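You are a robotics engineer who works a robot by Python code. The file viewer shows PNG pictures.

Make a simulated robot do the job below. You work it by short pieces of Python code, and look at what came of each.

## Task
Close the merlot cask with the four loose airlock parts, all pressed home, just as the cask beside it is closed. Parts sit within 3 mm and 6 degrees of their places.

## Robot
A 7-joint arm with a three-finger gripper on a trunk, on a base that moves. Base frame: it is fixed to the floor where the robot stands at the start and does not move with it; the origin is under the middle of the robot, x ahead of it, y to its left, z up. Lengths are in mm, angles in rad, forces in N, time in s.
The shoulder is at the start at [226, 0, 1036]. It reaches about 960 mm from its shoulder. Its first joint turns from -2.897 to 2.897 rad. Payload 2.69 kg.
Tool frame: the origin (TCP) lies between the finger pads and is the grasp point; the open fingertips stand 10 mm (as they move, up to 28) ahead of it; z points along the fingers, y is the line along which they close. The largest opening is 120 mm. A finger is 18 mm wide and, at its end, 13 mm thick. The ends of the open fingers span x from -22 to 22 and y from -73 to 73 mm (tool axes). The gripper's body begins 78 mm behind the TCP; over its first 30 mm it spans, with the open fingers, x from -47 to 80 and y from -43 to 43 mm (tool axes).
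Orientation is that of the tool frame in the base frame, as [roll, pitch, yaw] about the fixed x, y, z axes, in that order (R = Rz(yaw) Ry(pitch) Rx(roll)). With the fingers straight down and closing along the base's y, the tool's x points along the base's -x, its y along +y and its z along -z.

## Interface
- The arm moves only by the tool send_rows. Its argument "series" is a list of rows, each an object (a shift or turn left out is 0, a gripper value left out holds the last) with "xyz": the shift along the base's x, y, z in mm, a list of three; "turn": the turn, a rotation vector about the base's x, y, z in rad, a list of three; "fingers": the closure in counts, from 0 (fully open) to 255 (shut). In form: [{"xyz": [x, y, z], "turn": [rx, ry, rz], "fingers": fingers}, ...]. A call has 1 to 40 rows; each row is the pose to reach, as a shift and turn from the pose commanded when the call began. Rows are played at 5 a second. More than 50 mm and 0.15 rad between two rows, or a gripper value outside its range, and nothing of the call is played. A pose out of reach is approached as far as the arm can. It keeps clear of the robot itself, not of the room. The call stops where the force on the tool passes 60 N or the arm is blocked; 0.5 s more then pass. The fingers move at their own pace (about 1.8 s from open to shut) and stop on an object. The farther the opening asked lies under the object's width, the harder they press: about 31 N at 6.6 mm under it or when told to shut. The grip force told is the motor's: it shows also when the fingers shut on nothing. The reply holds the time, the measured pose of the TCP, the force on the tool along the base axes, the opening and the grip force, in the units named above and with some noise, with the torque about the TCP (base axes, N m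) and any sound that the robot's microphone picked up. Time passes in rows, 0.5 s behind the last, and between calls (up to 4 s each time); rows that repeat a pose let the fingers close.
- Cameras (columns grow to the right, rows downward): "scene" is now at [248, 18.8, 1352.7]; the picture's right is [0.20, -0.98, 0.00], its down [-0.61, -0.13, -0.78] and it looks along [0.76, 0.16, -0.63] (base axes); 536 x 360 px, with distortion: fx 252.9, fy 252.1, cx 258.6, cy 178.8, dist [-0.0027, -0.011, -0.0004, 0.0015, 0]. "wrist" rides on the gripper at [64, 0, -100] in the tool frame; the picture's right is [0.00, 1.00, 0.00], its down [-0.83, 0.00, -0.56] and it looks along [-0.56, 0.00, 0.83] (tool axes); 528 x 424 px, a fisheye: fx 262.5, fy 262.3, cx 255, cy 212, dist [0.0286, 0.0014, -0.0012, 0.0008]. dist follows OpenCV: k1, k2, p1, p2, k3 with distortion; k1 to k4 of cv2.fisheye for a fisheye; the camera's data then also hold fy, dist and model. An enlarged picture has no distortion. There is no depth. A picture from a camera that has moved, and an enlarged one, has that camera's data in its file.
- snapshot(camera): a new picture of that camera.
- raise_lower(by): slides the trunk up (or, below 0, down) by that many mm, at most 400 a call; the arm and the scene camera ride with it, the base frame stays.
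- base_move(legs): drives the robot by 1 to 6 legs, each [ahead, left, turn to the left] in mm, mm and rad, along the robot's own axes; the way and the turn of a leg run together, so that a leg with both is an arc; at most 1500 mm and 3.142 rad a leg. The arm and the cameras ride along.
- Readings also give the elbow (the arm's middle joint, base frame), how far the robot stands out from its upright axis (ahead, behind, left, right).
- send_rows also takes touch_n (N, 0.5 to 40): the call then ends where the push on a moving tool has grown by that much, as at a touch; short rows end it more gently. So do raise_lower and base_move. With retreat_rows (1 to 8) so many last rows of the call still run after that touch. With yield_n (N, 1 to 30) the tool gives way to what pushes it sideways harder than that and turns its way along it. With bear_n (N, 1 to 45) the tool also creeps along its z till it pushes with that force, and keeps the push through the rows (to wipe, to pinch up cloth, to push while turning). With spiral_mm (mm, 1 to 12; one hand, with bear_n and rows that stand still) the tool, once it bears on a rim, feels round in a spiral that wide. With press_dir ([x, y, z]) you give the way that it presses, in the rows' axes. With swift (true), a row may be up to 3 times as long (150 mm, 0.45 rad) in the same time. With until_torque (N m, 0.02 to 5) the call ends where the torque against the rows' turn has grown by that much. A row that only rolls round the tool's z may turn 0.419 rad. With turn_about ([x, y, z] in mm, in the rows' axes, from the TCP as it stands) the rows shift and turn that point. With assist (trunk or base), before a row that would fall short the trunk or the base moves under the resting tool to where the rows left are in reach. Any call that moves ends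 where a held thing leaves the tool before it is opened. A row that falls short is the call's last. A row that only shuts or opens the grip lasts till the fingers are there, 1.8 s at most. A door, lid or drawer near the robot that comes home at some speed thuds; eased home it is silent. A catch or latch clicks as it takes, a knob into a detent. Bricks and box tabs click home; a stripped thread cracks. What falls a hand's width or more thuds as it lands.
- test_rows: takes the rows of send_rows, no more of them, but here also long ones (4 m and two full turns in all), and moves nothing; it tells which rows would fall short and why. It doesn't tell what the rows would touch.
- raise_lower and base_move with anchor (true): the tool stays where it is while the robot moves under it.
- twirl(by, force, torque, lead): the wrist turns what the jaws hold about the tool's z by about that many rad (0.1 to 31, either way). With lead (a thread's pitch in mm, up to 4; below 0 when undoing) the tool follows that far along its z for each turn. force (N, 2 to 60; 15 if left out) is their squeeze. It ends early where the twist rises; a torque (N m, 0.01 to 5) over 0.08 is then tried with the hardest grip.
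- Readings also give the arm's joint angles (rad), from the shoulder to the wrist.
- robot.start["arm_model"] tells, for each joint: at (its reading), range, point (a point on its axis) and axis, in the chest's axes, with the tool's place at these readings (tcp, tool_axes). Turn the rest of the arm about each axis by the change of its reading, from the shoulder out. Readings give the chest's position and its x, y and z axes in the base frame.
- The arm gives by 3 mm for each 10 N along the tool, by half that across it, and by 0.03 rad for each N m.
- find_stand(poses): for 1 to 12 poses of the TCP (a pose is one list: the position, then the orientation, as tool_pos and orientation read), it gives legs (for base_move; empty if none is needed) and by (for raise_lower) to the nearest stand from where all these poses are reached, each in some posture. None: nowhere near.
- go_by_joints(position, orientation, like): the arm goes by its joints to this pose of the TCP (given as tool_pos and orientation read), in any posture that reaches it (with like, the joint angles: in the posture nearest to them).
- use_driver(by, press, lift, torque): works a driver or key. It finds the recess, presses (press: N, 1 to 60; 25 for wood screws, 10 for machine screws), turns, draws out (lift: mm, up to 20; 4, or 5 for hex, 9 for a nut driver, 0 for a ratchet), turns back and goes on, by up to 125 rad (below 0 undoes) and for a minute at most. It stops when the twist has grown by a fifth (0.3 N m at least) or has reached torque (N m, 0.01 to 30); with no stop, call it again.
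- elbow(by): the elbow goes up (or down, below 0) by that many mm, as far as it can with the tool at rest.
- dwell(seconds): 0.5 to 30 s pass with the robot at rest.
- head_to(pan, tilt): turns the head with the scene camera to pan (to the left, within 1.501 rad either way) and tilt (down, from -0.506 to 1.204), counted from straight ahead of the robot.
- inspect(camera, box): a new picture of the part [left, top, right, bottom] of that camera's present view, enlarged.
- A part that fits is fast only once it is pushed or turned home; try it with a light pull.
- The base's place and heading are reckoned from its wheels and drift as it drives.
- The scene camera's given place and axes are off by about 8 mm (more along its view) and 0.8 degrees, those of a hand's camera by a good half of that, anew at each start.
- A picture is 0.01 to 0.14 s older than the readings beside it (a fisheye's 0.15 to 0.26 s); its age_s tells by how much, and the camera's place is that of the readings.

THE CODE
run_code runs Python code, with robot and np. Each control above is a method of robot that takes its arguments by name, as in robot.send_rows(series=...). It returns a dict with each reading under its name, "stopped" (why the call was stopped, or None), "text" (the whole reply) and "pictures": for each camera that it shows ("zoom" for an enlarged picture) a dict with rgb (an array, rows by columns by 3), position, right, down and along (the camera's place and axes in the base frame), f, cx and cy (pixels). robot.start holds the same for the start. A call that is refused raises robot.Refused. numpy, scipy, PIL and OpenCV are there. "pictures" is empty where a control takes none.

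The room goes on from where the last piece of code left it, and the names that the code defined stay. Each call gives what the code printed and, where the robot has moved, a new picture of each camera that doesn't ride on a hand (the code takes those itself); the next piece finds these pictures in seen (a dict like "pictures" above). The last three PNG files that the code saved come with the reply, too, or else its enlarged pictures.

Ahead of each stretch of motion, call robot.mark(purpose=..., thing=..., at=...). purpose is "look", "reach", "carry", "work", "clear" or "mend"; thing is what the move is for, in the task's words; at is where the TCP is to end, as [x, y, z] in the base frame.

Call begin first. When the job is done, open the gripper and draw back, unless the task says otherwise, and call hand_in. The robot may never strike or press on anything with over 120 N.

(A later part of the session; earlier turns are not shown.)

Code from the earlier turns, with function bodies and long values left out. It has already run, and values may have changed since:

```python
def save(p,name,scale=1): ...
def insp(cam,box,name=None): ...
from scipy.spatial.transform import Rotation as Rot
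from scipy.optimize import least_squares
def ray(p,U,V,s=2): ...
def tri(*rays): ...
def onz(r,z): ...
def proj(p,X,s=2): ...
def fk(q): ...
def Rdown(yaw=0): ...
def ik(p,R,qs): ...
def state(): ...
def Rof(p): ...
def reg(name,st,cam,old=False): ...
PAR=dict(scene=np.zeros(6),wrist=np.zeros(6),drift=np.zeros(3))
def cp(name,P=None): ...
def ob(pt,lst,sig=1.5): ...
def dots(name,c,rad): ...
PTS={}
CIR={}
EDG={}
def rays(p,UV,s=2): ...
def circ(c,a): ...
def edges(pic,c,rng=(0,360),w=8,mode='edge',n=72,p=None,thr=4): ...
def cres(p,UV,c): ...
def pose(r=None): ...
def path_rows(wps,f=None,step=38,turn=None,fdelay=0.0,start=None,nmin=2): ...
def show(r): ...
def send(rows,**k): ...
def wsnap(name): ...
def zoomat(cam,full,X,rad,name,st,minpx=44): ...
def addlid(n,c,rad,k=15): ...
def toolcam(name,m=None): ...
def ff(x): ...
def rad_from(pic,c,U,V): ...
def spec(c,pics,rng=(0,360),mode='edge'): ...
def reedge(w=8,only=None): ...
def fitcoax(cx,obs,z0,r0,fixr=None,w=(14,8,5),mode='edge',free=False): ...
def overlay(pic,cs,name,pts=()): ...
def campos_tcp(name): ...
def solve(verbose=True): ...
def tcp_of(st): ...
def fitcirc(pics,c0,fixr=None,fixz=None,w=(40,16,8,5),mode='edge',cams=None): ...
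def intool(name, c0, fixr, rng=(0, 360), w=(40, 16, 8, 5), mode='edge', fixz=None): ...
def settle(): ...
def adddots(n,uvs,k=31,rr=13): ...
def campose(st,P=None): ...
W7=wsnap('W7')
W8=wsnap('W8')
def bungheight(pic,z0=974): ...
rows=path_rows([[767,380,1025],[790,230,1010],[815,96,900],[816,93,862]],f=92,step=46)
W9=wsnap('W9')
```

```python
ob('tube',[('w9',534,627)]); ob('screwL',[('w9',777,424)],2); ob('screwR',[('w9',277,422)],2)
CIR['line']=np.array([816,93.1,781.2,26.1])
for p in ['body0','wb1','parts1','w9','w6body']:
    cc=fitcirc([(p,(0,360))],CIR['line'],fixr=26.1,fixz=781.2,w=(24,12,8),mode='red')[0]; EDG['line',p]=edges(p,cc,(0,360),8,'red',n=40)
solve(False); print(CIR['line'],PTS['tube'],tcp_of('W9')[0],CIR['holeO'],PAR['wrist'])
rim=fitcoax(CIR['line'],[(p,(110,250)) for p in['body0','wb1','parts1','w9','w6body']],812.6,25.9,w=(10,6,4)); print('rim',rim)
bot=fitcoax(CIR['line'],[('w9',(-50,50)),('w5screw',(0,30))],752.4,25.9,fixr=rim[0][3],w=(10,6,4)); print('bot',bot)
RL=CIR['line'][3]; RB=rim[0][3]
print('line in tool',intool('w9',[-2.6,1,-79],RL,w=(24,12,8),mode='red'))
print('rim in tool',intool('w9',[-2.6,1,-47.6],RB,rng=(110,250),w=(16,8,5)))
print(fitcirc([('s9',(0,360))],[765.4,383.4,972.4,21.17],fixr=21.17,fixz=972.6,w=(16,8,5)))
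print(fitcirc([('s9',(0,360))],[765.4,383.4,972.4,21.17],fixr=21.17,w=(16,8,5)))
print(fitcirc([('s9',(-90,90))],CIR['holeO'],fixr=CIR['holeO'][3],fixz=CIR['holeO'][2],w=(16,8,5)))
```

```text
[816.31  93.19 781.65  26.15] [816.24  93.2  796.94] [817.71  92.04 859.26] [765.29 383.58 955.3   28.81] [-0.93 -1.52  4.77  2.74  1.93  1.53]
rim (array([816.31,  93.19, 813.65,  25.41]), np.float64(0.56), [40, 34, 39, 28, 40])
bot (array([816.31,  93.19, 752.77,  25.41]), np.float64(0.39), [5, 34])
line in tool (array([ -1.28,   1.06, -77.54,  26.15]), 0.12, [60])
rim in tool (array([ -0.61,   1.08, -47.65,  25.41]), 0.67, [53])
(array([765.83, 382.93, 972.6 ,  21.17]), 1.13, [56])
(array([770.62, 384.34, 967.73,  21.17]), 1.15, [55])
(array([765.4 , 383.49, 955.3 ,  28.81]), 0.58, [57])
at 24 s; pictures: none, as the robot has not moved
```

```python
def tcirc(c,tilt,a):
    R=Rot.from_rotvec([tilt[0],tilt[1],0]).as_matrix()
    return (R@np.stack([c[3]*np.cos(a),c[3]*np.sin(a),0*a])).T+c[:3]
def tres(p,UV,c,tilt):
    R=Rot.from_rotvec([tilt[0],tilt[1],0]).as_matrix(); q=dict(p)
    q['position']=R.T@(p['position']-c[:3])
    for k in('right','down','along'): q[k]=R.T@p[k]
    return cres(q,UV,np.r_[0,0,0,c[3]])
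def tedges(pic,p,c,tilt,rng,w,mode='edge'):
    R=Rot.from_rotvec([tilt[0],tilt[1],0]).as_matrix(); q=dict(p)
    q['position']=R.T@(p['position']-c[:3])
    for k in('right','down','along'): q[k]=R.T@p[k]
    return edges(pic,np.r_[0,0,0,c[3]],rng,w,mode,n=72,p=q)
def fittilt(pics,c0,w=(14,8,5),cams=None,mode='edge'):
    x=np.r_[c0[:3],0,0]; r=c0[3]
    for ww in w:
        cam={p:(cams[p] if cams else cp(p)) for p,_ in pics}
        E=[(p,tedges(p,cam[p],np.r_[x[:3],r],x[3:],rng,ww,mode)) for p,rng in pics]
        s=least_squares(lambda x:np.concatenate([tres(cam[p],e,np.r_[x[:3],r],x[3:]) for p,e in E if len(e)]),x,loss='soft_l1',f_scale=0.8,x_scale=[1,1,1,.02,.02]); x=s.x
    return x[:3],np.degrees(x[3:]),float(np.median(np.abs(s.fun)).round(2))
print('s9',fittilt([('s9',(0,360))],[765.8,383,972.6,21.17]))
print('s9 collar',fittilt([('hole1',(0,360))],CIR['holeI']))
print('w8',fittilt([('w8',(0,360))],[767.5,382,970,21.17],w=(30,14,8,5)))
print('w7',fittilt([('w7',(0,360))],[766.4,383,981.5,21.17],w=(30,14,8,5)))
print('w6',fittilt([('w6',(0,360))],[761.6,381.5,1035.5,21.17],w=(30,14,8,5)))
print('w5',fittilt([('w5bung',(0,360))],CIR['bung2']))
```

```text
s9 (array([765.56, 382.88, 972.52]), array([0.01, 1.7 ]), 0.16)
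s9 collar (array([766.41, 383.73, 954.25]), array([0.17, 0.12]), 0.15)
w8 (array([767.39, 381.81, 970.65]), array([0.05, 1.55]), 0.32)
w7 (array([765.8 , 383.11, 982.5 ]), array([-0.37,  1.82]), 0.36)
w6 (array([ 761.73,  381.77, 1035.94]), array([0.05, 0.04]), 0.59)
w5 (array([683.38, 152.53, 752.91]), array([-0.13,  0.05]), 0.32)
at 24 s; pictures: none, as the robot has not moved
```

```python
rows=path_rows([[-1.3,1.1,-20],[-1.3,1.1,-56]],start=[0,0,0],step=22)
rows+= [dict(xyz=[-1.3,1.1,-56],fingers=120),dict(xyz=[-1.3,1.1,-56],fingers=175)]
send(rows)
W10=wsnap('W10'); print(campos_tcp('W10')[0])
zoomat('wrist',W10,[816,93,790],36,'w10','W10')
print('line in tool',intool('w10',[0,0,-21.5],RL,w=(40,24,12,8),mode='red'))
```

```text
t 25.8 pos [814.1, 93.3, 804.8] ori [3.14, 0.01, -3.138] F [-0.2, 0.2, -0.4] T [0.05, 0.01, -0.03] w 50.8 29.9 stop None
    mean force: [0.17, -0.1, 0.1] | joint angles: [1.237, 1.564, -1.557, 1.812, -1.576, 1.578, -2.566] | elbow: [495.4, -74.5, 1035.4] | joints allow a turn about the tool's z of: [5.585, -0.349] | chest position: [239.9, 252.7, 1036.6]
[815.27  91.95 805.87]
line in tool (array([  1.07,   0.34, -23.43,  26.15]), 0.29, [51])
at 26 s; pictures: scene, W10.png, w10.png
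```

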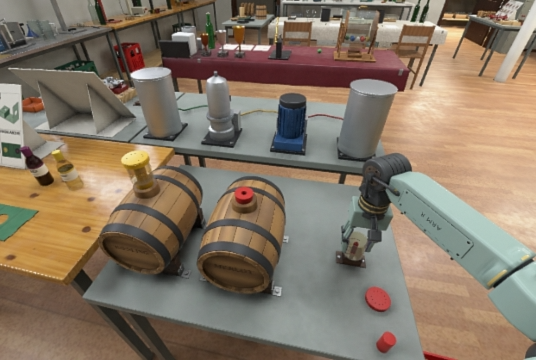

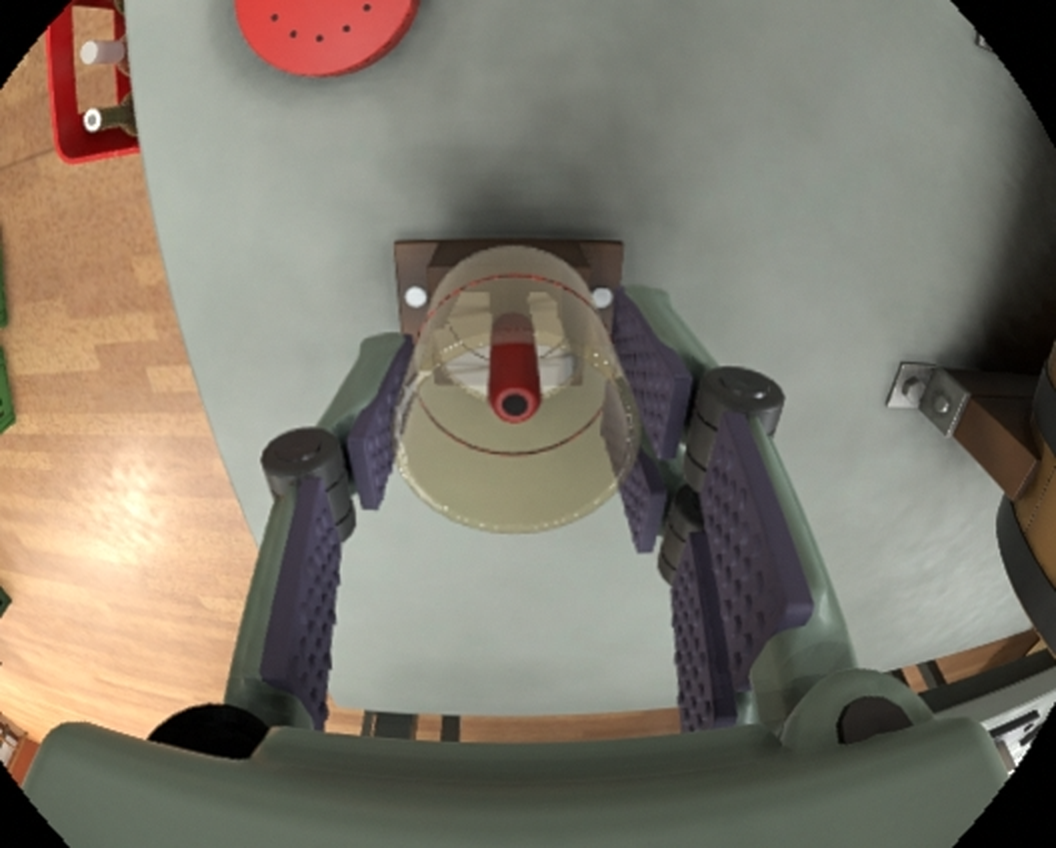

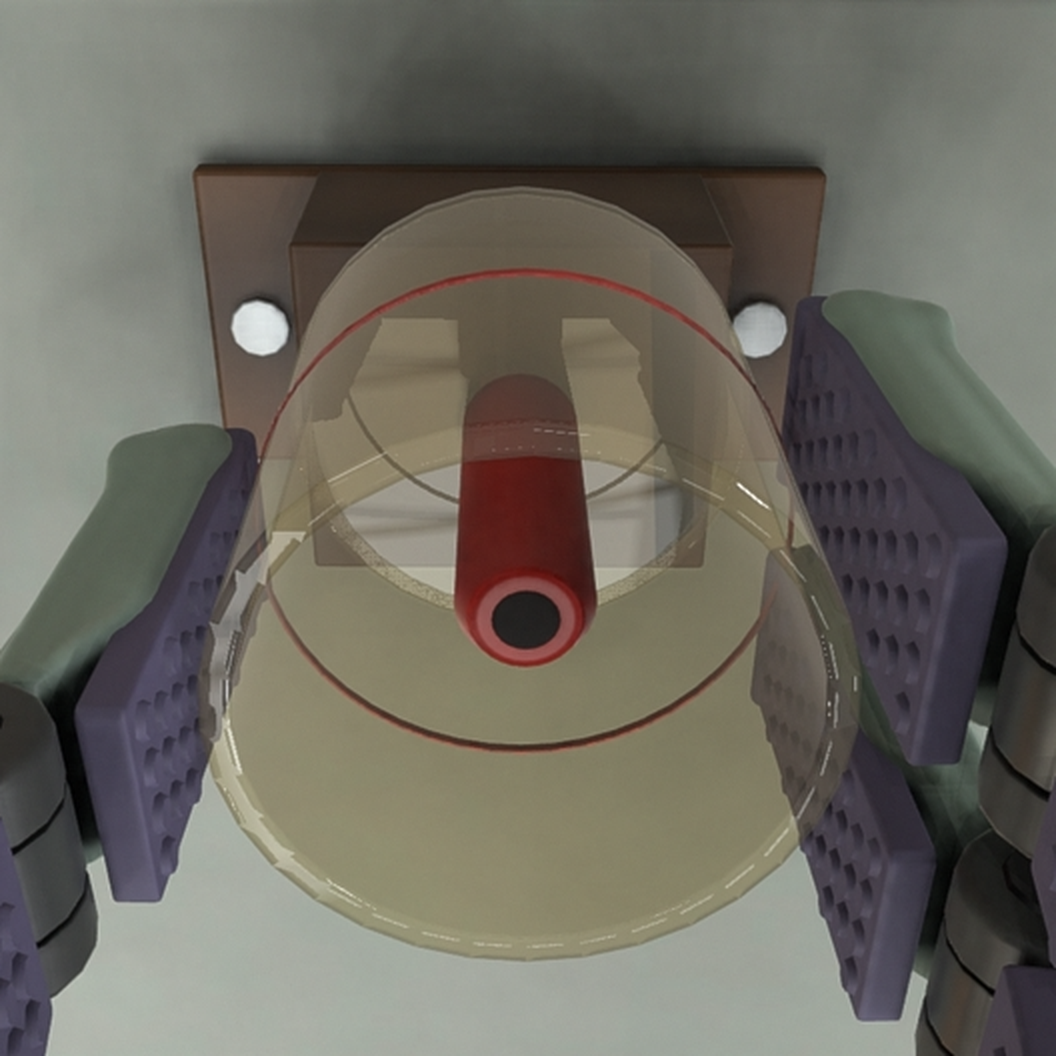

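```python
robot.mark(purpose='carry',thing='airlock body to the bung',at=[765,383,1025])
p0=pose()[0]+[1.5,0,-1.0]
rows=path_rows([p0+[0,0,70],[800,190,1050],[766,383,1082]],step=44,start=p0)
rows=[dict(xyz=[0,0,6])]+rows
print(len(rows),[x['xyz'] for x in rows[:5]],robot.test_rows(series=rows)['text'])
send(rows); settle()
W11=wsnap('W11'); print(campos_tcp('W11')[0])
zoomat('wrist',W11,[765,383,1020],44,'w11','W11')
print('line in tool',intool('w11',[1,0.3,-23.4],RL,w=(24,12,8),mode='red'))
insp('scene',[195,125,295,215],'s11'); reg('s11','S11','scene')
```

```text
15 [[0, 0, 6], [-0.0, 0.0, 17.55], [-0.02, 0.1, 42.47], [-0.62, 3.83, 72.6], [-3.07, 19.03, 104.66]] every row is in reach
t 29.3 pos [765.2, 384.0, 1081.3] ori [3.141, 0.004, -3.139] F [0.3, 0.5, -1.1] T [-0.03, -0.01, 0.0] w 50.8 30.6 stop None
    joint angles: [0.705, 2.058, -1.225, 1.714, -1.028, 1.803, -1.979] | elbow: [599.9, 75.9, 1216.8] | joints allow a turn about the tool's z of: [4.887, -1.047] | chest position: [239.9, 252.7, 1036.2]
t 29.8 pos [765.7, 383.6, 1081.0] ori [3.14, 0.004, -3.138] F [-0.3, 0.3, 0.1] T [0.01, -0.03, 0.02] w 50.8 31.1 stop None
    mean force: [0.1, 0.04, -0.27] | joint angles: [0.705, 2.056, -1.225, 1.712, -1.028, 1.803, -1.981] | elbow: [601.5, 75.9, 1217.4] | chest position: [239.9, 252.7, 1036.2]
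[ 764.74  382.62 1081.49]
line in tool (array([  1.18,   0.33, -23.55,  26.15]), 0.46, [45])
at 30 s; pictures: scene, W11.png, w11.png, s11.png
```

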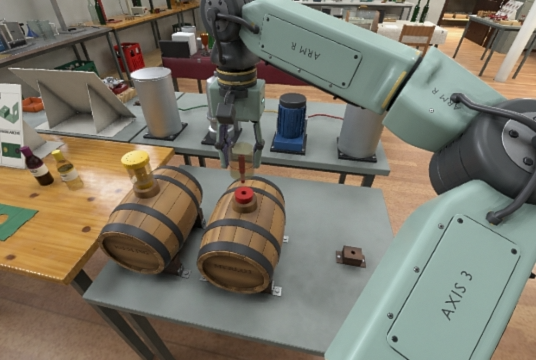

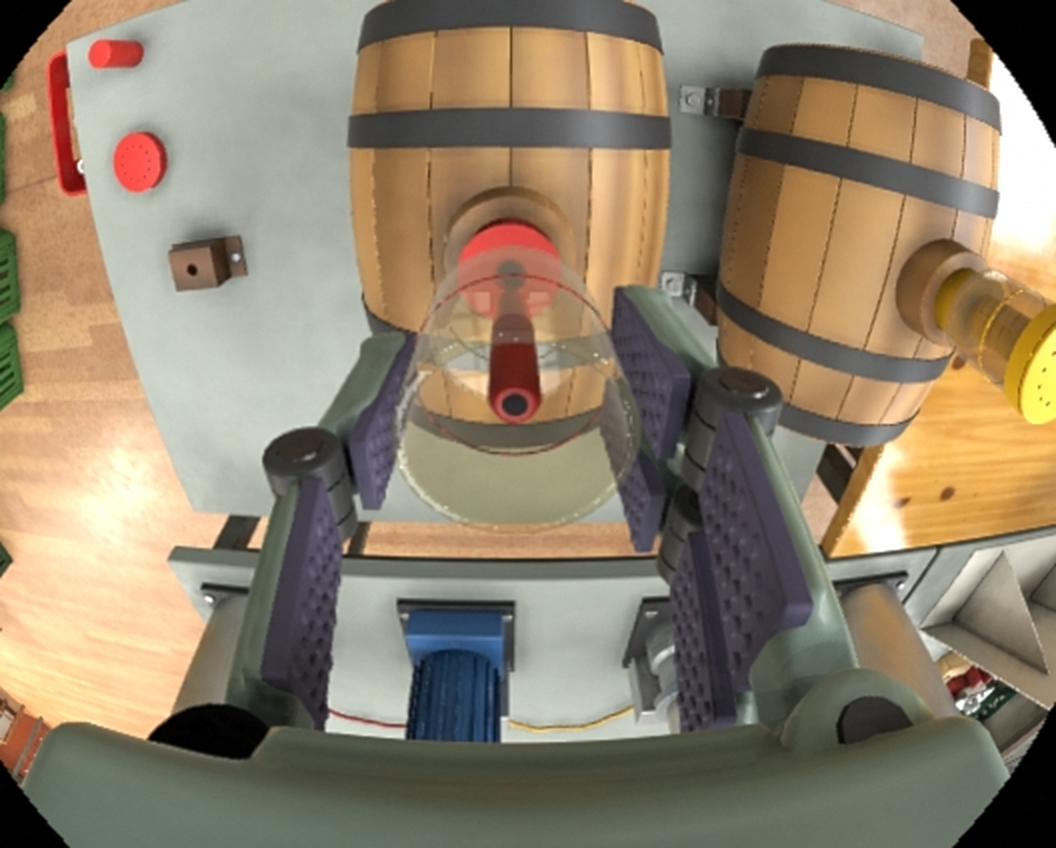

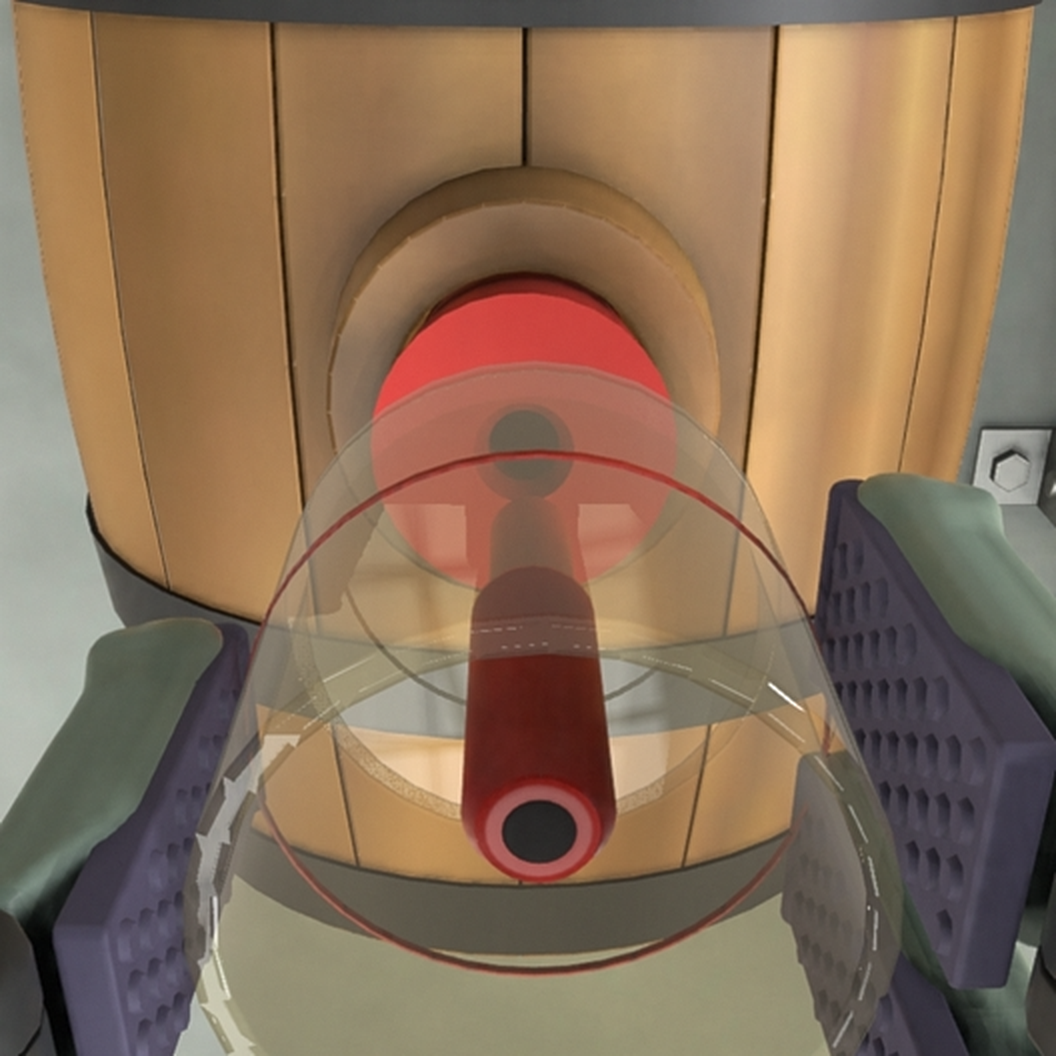

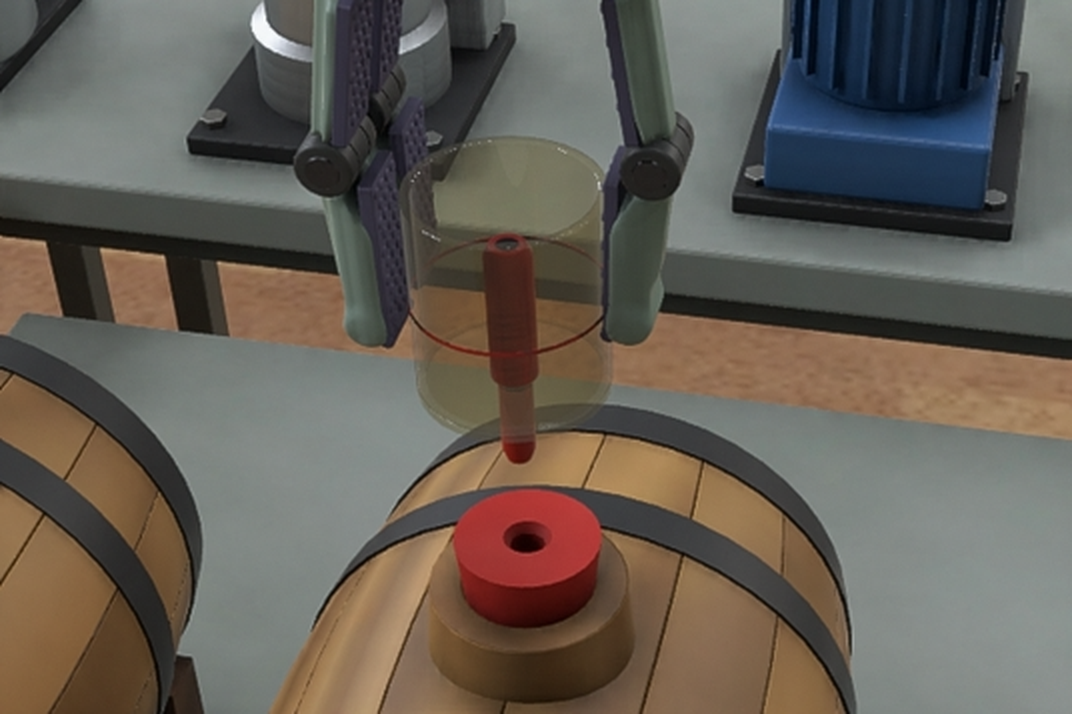

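```python
def tc(name):
    p=toolcam(name); Rd=Rdown()
    for k in('position','right','down','along'): p[k]=Rd@p[k]
    return p
print('collar',intool('w11',[0.5,0.8,-126.2],28.81,rng=(-90,90),w=(16,8,5)))
print('bung top',intool('w11',[0.8,0.3,-109],21.17,rng=(50,130),w=(16,8,5)),intool('w11',[0.8,0.3,-109],21.17,rng=(0,360),w=(16,8,5)),intool('w11',[0.8,0.3,-109],21.17,rng=(0,360),w=(16,8,5),fixz=-109))
print('tube top',onz(ray(tc('w11'),539,831),-23.55+15.3))
print('body bottom',intool('w11',[1.1,0.3,-52.4],25.9,rng=(-60,60),w=(12,8,5),fixz=-52.4))
print('line tilt',fittilt([('w11',(0,360))],[1.18,.33,-23.55,RL],cams={'w11':tc('w11')},mode='red',w=(12,8)))
T,Rtl=tcp_of('W11'); print(T,Rot.from_matrix(Rtl@Rdown().T).as_rotvec()*1000)
o,d=ray(cp('s11'),519,459); print('stem tip by head camera',o+d*((765.9-o[0])/d[0]))
o,d=ray(cp('s11'),507,243); print('tube top by head camera',o+d*((765.9-o[0])/d[0]))
o,d=ray(cp('s11'),528,535); print('bung by head camera',o+d*((765.6-o[0])/d[0]))
```

```text
collar (array([   1.72,   -0.4 , -126.56,   28.81]), 0.73, [55])
bung top (array([   3.26,   -1.01, -113.61,   21.17]), 0.14, [60]) (array([   2.22,   -0.59, -110.19,   21.17]), 0.36, [51]) (array([   1.97,   -0.6 , -109.  ,   21.17]), 0.56, [53])
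tube top [ 1.17  0.5  -8.25]
body bottom (array([  0.98,   0.33, -52.4 ,  25.9 ]), 0.47, [52])
line tilt (array([  1.13,   0.41, -23.46]), array([-0.61,  0.11]), 0.39)
[ 764.74  382.62 1081.49] [ 0.74 -1.44  6.95]
stem tip by head camera [ 765.9   384.12 1001.3 ]
tube top by head camera [ 765.9   384.   1072.99]
bung by head camera [765.6  382.67 973.43]
at 30 s; pictures: none, as the robot has not moved
```

```python
rows=[dict(xyz=[0.6,-0.7,-6]),dict(xyz=[1,-1.1,-12])]+[dict(xyz=[1,-1.1,-d]) for d in range(17,63,5)]
r=send(rows,touch_n=6)
W12=wsnap('W12'); print(campos_tcp('W12')[0])
zoomat('wrist',W12,[765,383,995],40,'w12','W12')
print('line in tool',intool('w12',[1,0.3,-23.4],RL,w=(24,12,8),mode='red'))
insp('scene',[195,135,295,215],'s12'); reg('s12','S12','scene')
```

```text
t 33.1 pos [765.9, 382.5, 1023.5] ori [-3.14, 0.004, -3.139] F [-0.8, -0.6, -1.4] T [-0.06, 0.01, -0.02] w 50.8 30.9 stop stopped in row 12: the force on the tool changed by as much as was asked; the commanded pose now lies on the row's line, as far along as the tool got
    joint angles: [0.721, 1.983, -1.29, 1.82, -1.1, 1.719, -1.944] | elbow: [606.4, 64.9, 1190.9] | joints allow a turn about the tool's z of: [4.887, -1.047] | chest position: [239.9, 252.8, 1036.1] | heard: snap | stopped in row 12: the force on the tool changed by as much as was asked; the commanded pose now lies on the row's line, as far along as the tool got
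[ 764.66  383.07 1023.14]
line in tool (array([  1.01,   0.38, -23.02,  26.15]), 0.58, [40])
at 33 s; pictures: scene, W12.png, w12.png, s12.png
```

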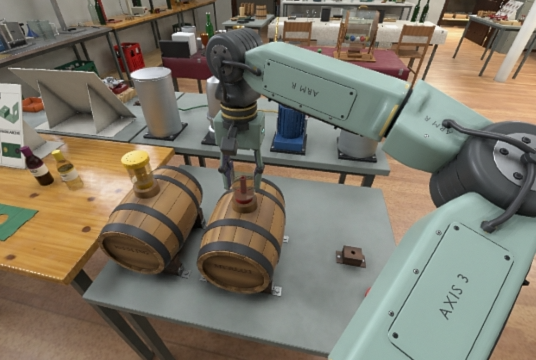

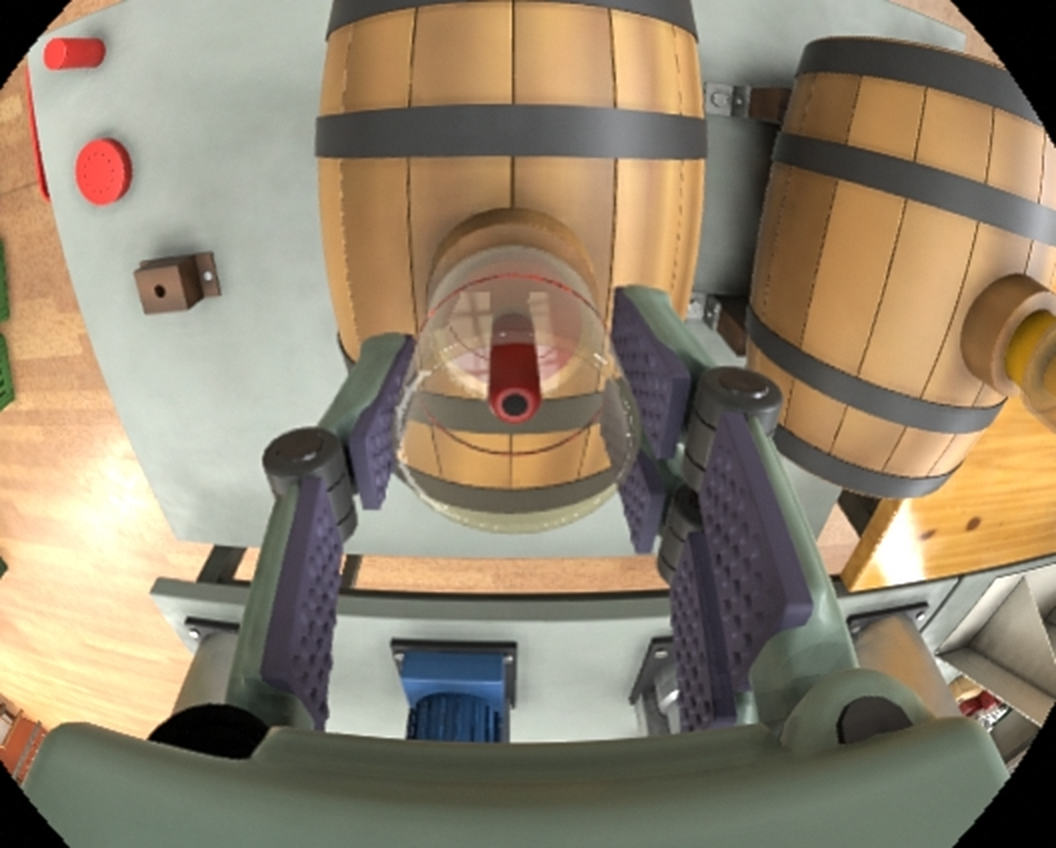

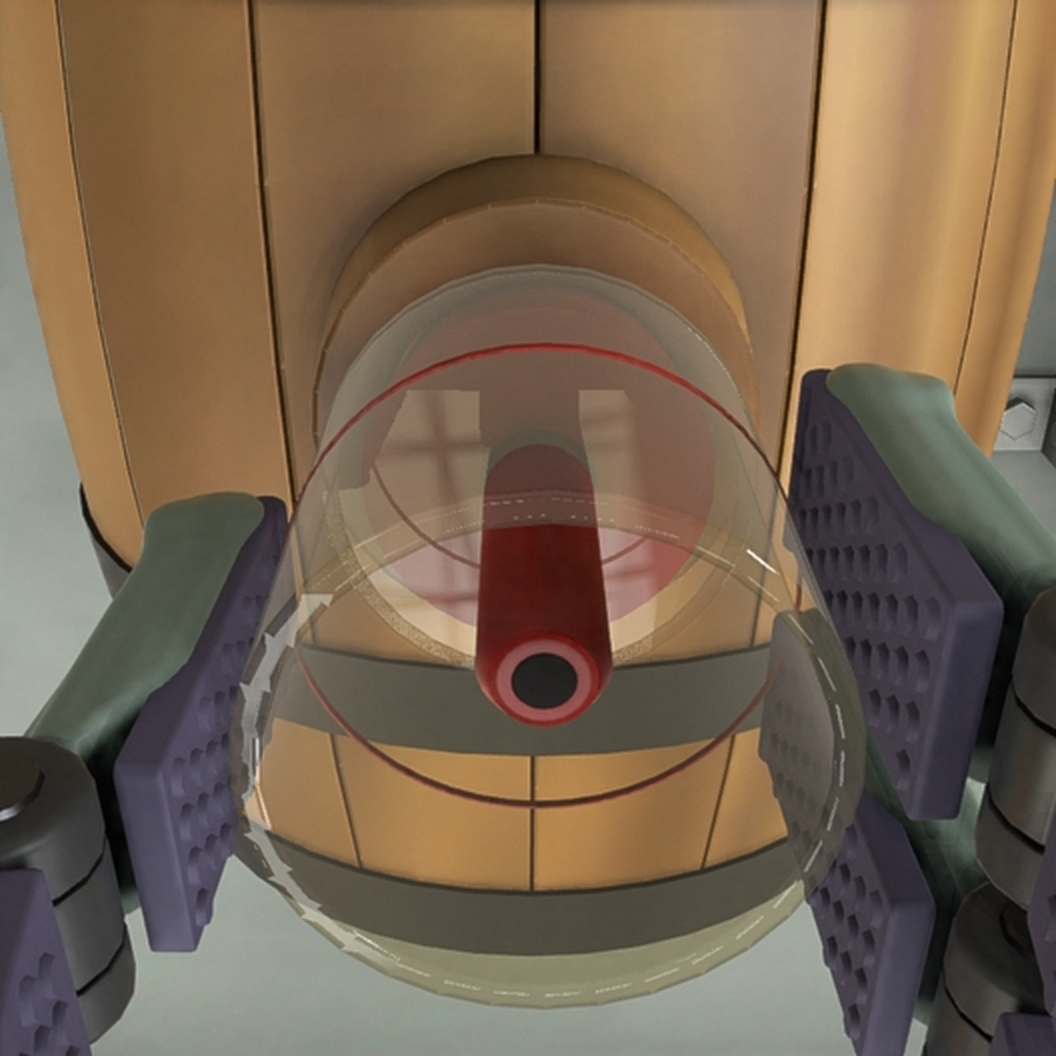

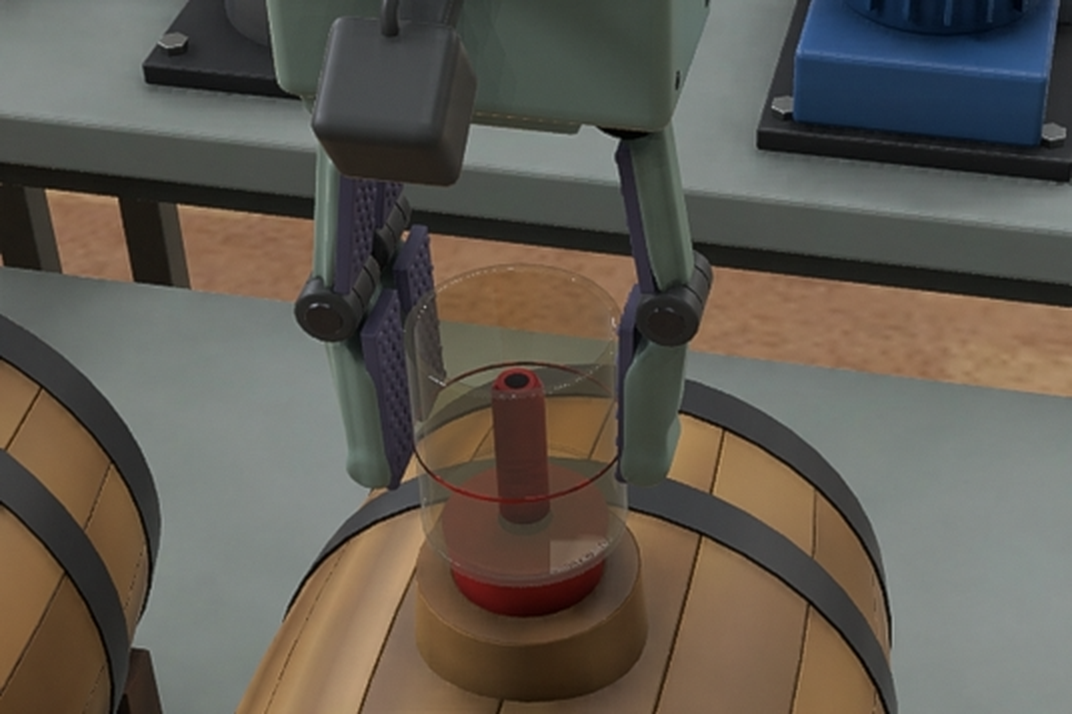

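```python
robot.mark(purpose='clear',thing='airlock body',at=[765,383,1078])
send([dict(xyz=[0,0,0],fingers=108)])
robot.mark(purpose='reach',thing='bell (inner cap)',at=[603.5,39.6,787])
p0=pose()[0]
rows=path_rows([p0+[0,0,68],[700,220,1050],[608,46,880],[604.5,39.6,826]],step=46)
n=len(rows)
for i,x in enumerate(rows): x['fingers']=int(np.interp(i,[0,4,n-3,n],[108,108,150,150]))
print(len(rows),[x['xyz'] for x in rows[:5]],robot.test_rows(series=rows)['text'])
send(rows); settle()
W13=wsnap('W13'); print(campos_tcp('W13')[0])
zoomat('wrist',W13,[603.5,39.6,750],30,'w13','W13')
print('bell in tool',intool('w13',np.r_[CIR['bellT'][:3]-campos_tcp('W13')[0]],12.9,rng=(80,280),w=(60,30,12,6)))
insp('scene',[205,155,285,222],'s13'); reg('s13','S13','scene')
```

```text
t 33.6 pos [765.7, 383.6, 1025.0] ori [-3.14, 0.004, -3.139] F [-0.4, -0.9, -0.1] T [0.01, -0.01, -0.04] w 68.6 0.1 stop None
    mean force: [0.21, 0.05, -0.03] | joint angles: [0.721, 1.984, -1.288, 1.819, -1.1, 1.721, -1.946] | elbow: [606.4, 64.9, 1190.9] | joints allow a turn about the tool's z of: [4.887, -1.047] | chest position: [239.9, 252.8, 1036.2]
16 [[-0.0, -0.0, 17.9], [-0.06, -0.15, 42.53], [-3.13, -7.8, 62.83], [-14.95, -37.22, 58.21], [-29.32, -73.02, 48.81]] every row is in reach
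t 37.3 pos [605.8, 41.0, 827.2] ori [3.139, 0.003, 3.137] F [0.0, -0.2, 0.1] T [-0.05, -0.03, 0.01] w 49.5 0.1 stop None
    joint angles: [1.859, 1.527, -1.475, 2.354, -1.532, 1.665, -2.639] | elbow: [273.1, -102.6, 1024.8] | joints allow a turn about the tool's z of: [5.585, -0.349] | chest position: [239.6, 252.4, 1038.5]
t 37.8 pos [605.6, 41.0, 827.6] ori [3.139, 0.003, 3.137] F [-0.1, -0.5, -0.2] T [0.04, -0.01, 0.01] w 49.5 0.1 stop None
    mean force: [0.0, -0.01, 0.19] | joint angles: [1.859, 1.527, -1.475, 2.354, -1.532, 1.665, -2.637] | elbow: [273.0, -99.5, 1027.9] | chest position: [239.6, 252.4, 1038.5]
[605.55  39.75 826.46]
bell in tool (array([ -1.09,   0.34, -58.55,  12.9 ]), 0.37, [60])
at 38 s; pictures: scene, W13.png, w13.png, s13.png
```

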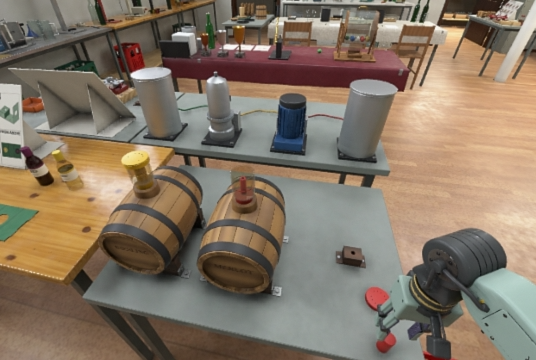

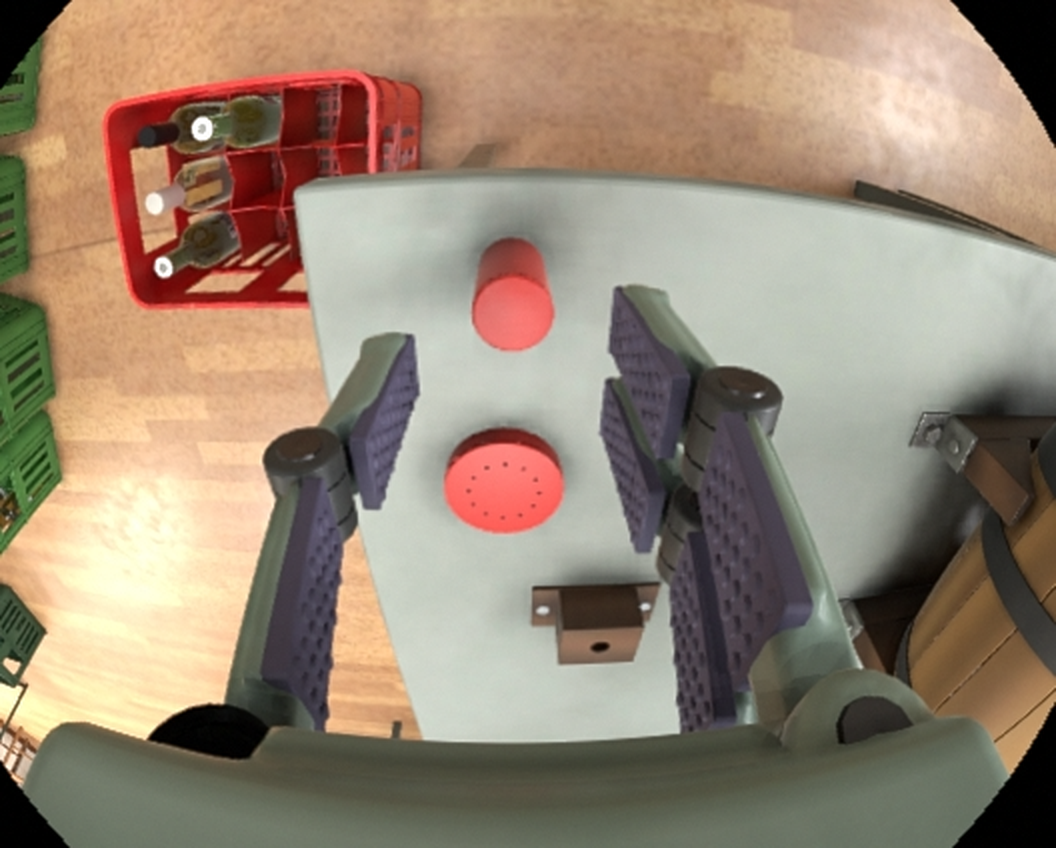

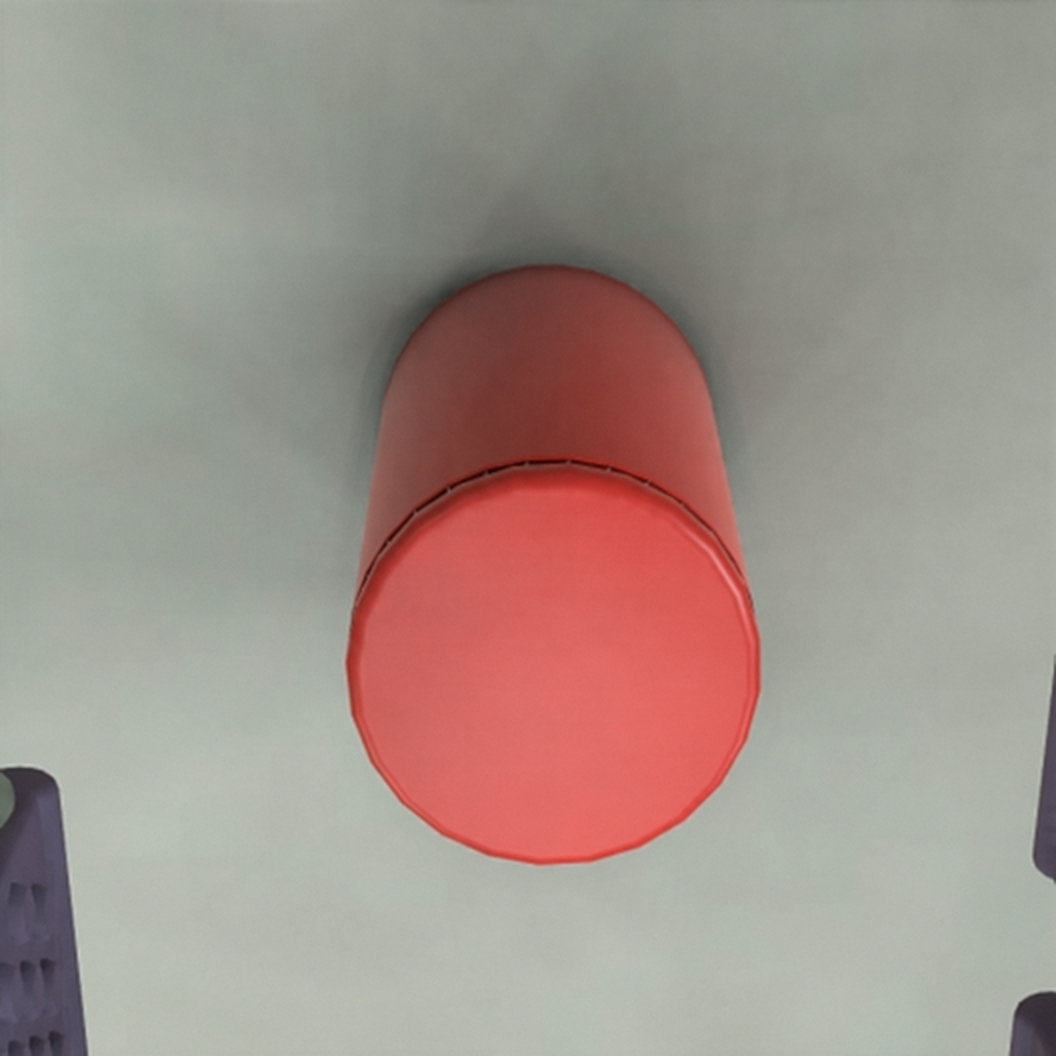

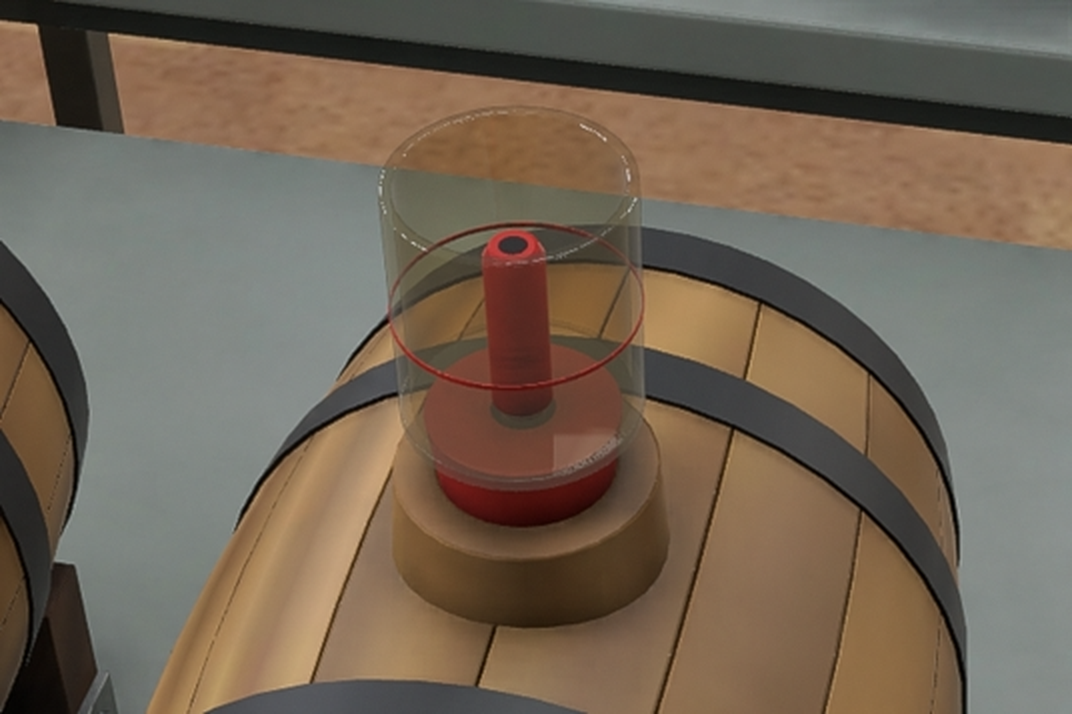

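```python
print('line on cask',fittilt([('s13',(0,360))],[765.8,383.3,1001,RL],mode='red',w=(24,12,8)))
rows=path_rows([[-1.3,0.2,-15],[-1.3,0.2,-39.5]],start=[0,0,0],step=16)
for x in rows: x['fingers']=165
send(rows); settle()
W14=wsnap('W14'); print(campos_tcp('W14')[0])
zoomat('wrist',W14,[603.5,39.6,760],26,'w14','W14')
print('bell in tool',intool('w14',[0,0,-19],12.9,rng=(80,280),w=(70,30,12,6)))
```

```text
line on cask (array([ 765.95,  383.56, 1000.56]), array([-0.49,  0.52]), 0.23)
t 39.0 pos [603.2, 40.7, 787.5] ori [3.139, 0.003, 3.137] F [0.2, 0.0, 0.2] T [-0.02, -0.04, 0.02] w 42.4 0.1 stop None
    joint angles: [1.873, 1.487, -1.585, 2.361, -1.639, 1.616, -2.646] | elbow: [268.3, -98.2, 1007.8] | joints allow a turn about the tool's z of: [5.585, -0.349] | chest position: [239.6, 252.4, 1038.5]
t 39.5 pos [603.7, 40.4, 787.5] ori [3.139, 0.003, 3.137] F [1.0, 0.1, -0.1] T [0.0, 0.03, -0.03] w 42.4 0.1 stop None
    mean force: [0.02, -0.06, 0.26] | joint angles: [1.871, 1.487, -1.585, 2.36, -1.639, 1.616, -2.646] | elbow: [268.3, -98.2, 1007.8] | chest position: [239.6, 252.3, 1038.5]
[602.52  39.92 787.14]
bell in tool (array([  0.4 ,   0.37, -18.79,  12.9 ]), 0.38, [60])
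at 39 s; pictures: scene, W14.png, w14.png
```

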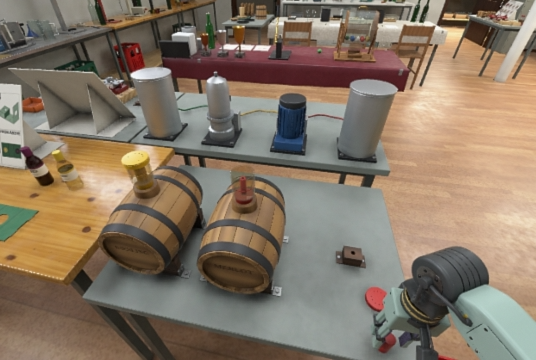

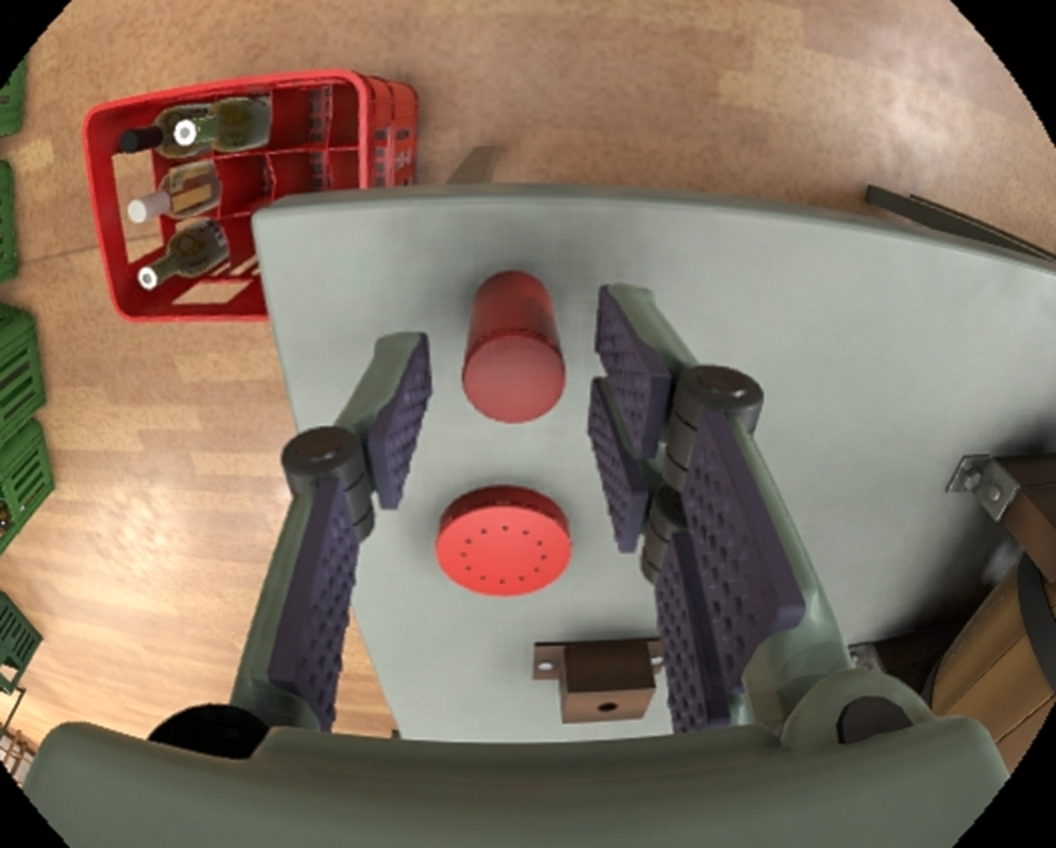

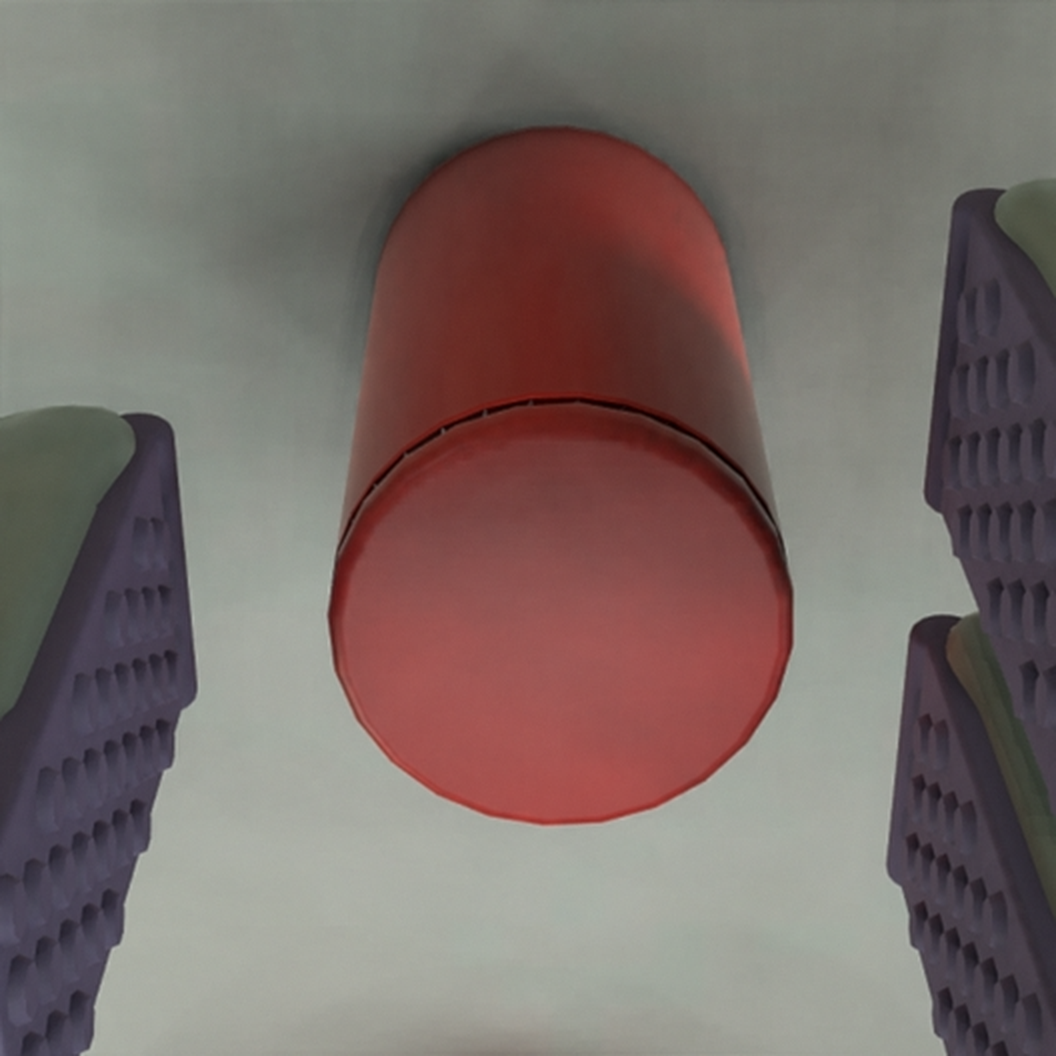

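```python
send([dict(xyz=[0,0,0],fingers=212)])
W15=wsnap('W15')
zoomat('wrist',W15,[603.5,39.6,760],26,'w15','W15')
print('bell in tool',intool('w15',[0.4,0.3,-18.8],12.9,rng=(110,250),w=(30,12,6)),intool('w15',[0.4,0.3,-68],12.9,rng=(-70,70),w=(30,12,6),fixz=-68))
p0=pose()[0]
rows=path_rows([p0+[2,3,80],[700,210,1090],[766.5,383.5,1120]],step=44)
print(len(rows),robot.test_rows(series=rows)['text'])
```

```text
t 40.6 pos [603.7, 40.4, 787.5] ori [3.139, 0.003, 3.137] F [-0.2, 0.1, 0.6] T [0.01, 0.01, 0.0] w 25.3 18.3 stop None
    mean force: [0.17, 0.17, 0.09] | joint angles: [1.871, 1.487, -1.585, 2.36, -1.639, 1.616, -2.646] | elbow: [268.3, -98.2, 1007.8] | joints allow a turn about the tool's z of: [5.585, -0.349] | chest position: [239.6, 252.4, 1038.5]
bell in tool (array([  0.55,   0.33, -19.11,  12.9 ]), 0.38, [58]) (array([  0.15,   0.26, -68.  ,  12.9 ]), 0.38, [59])
17 every row is in reach
at 41 s; pictures: scene, W15.png, w15.png
```

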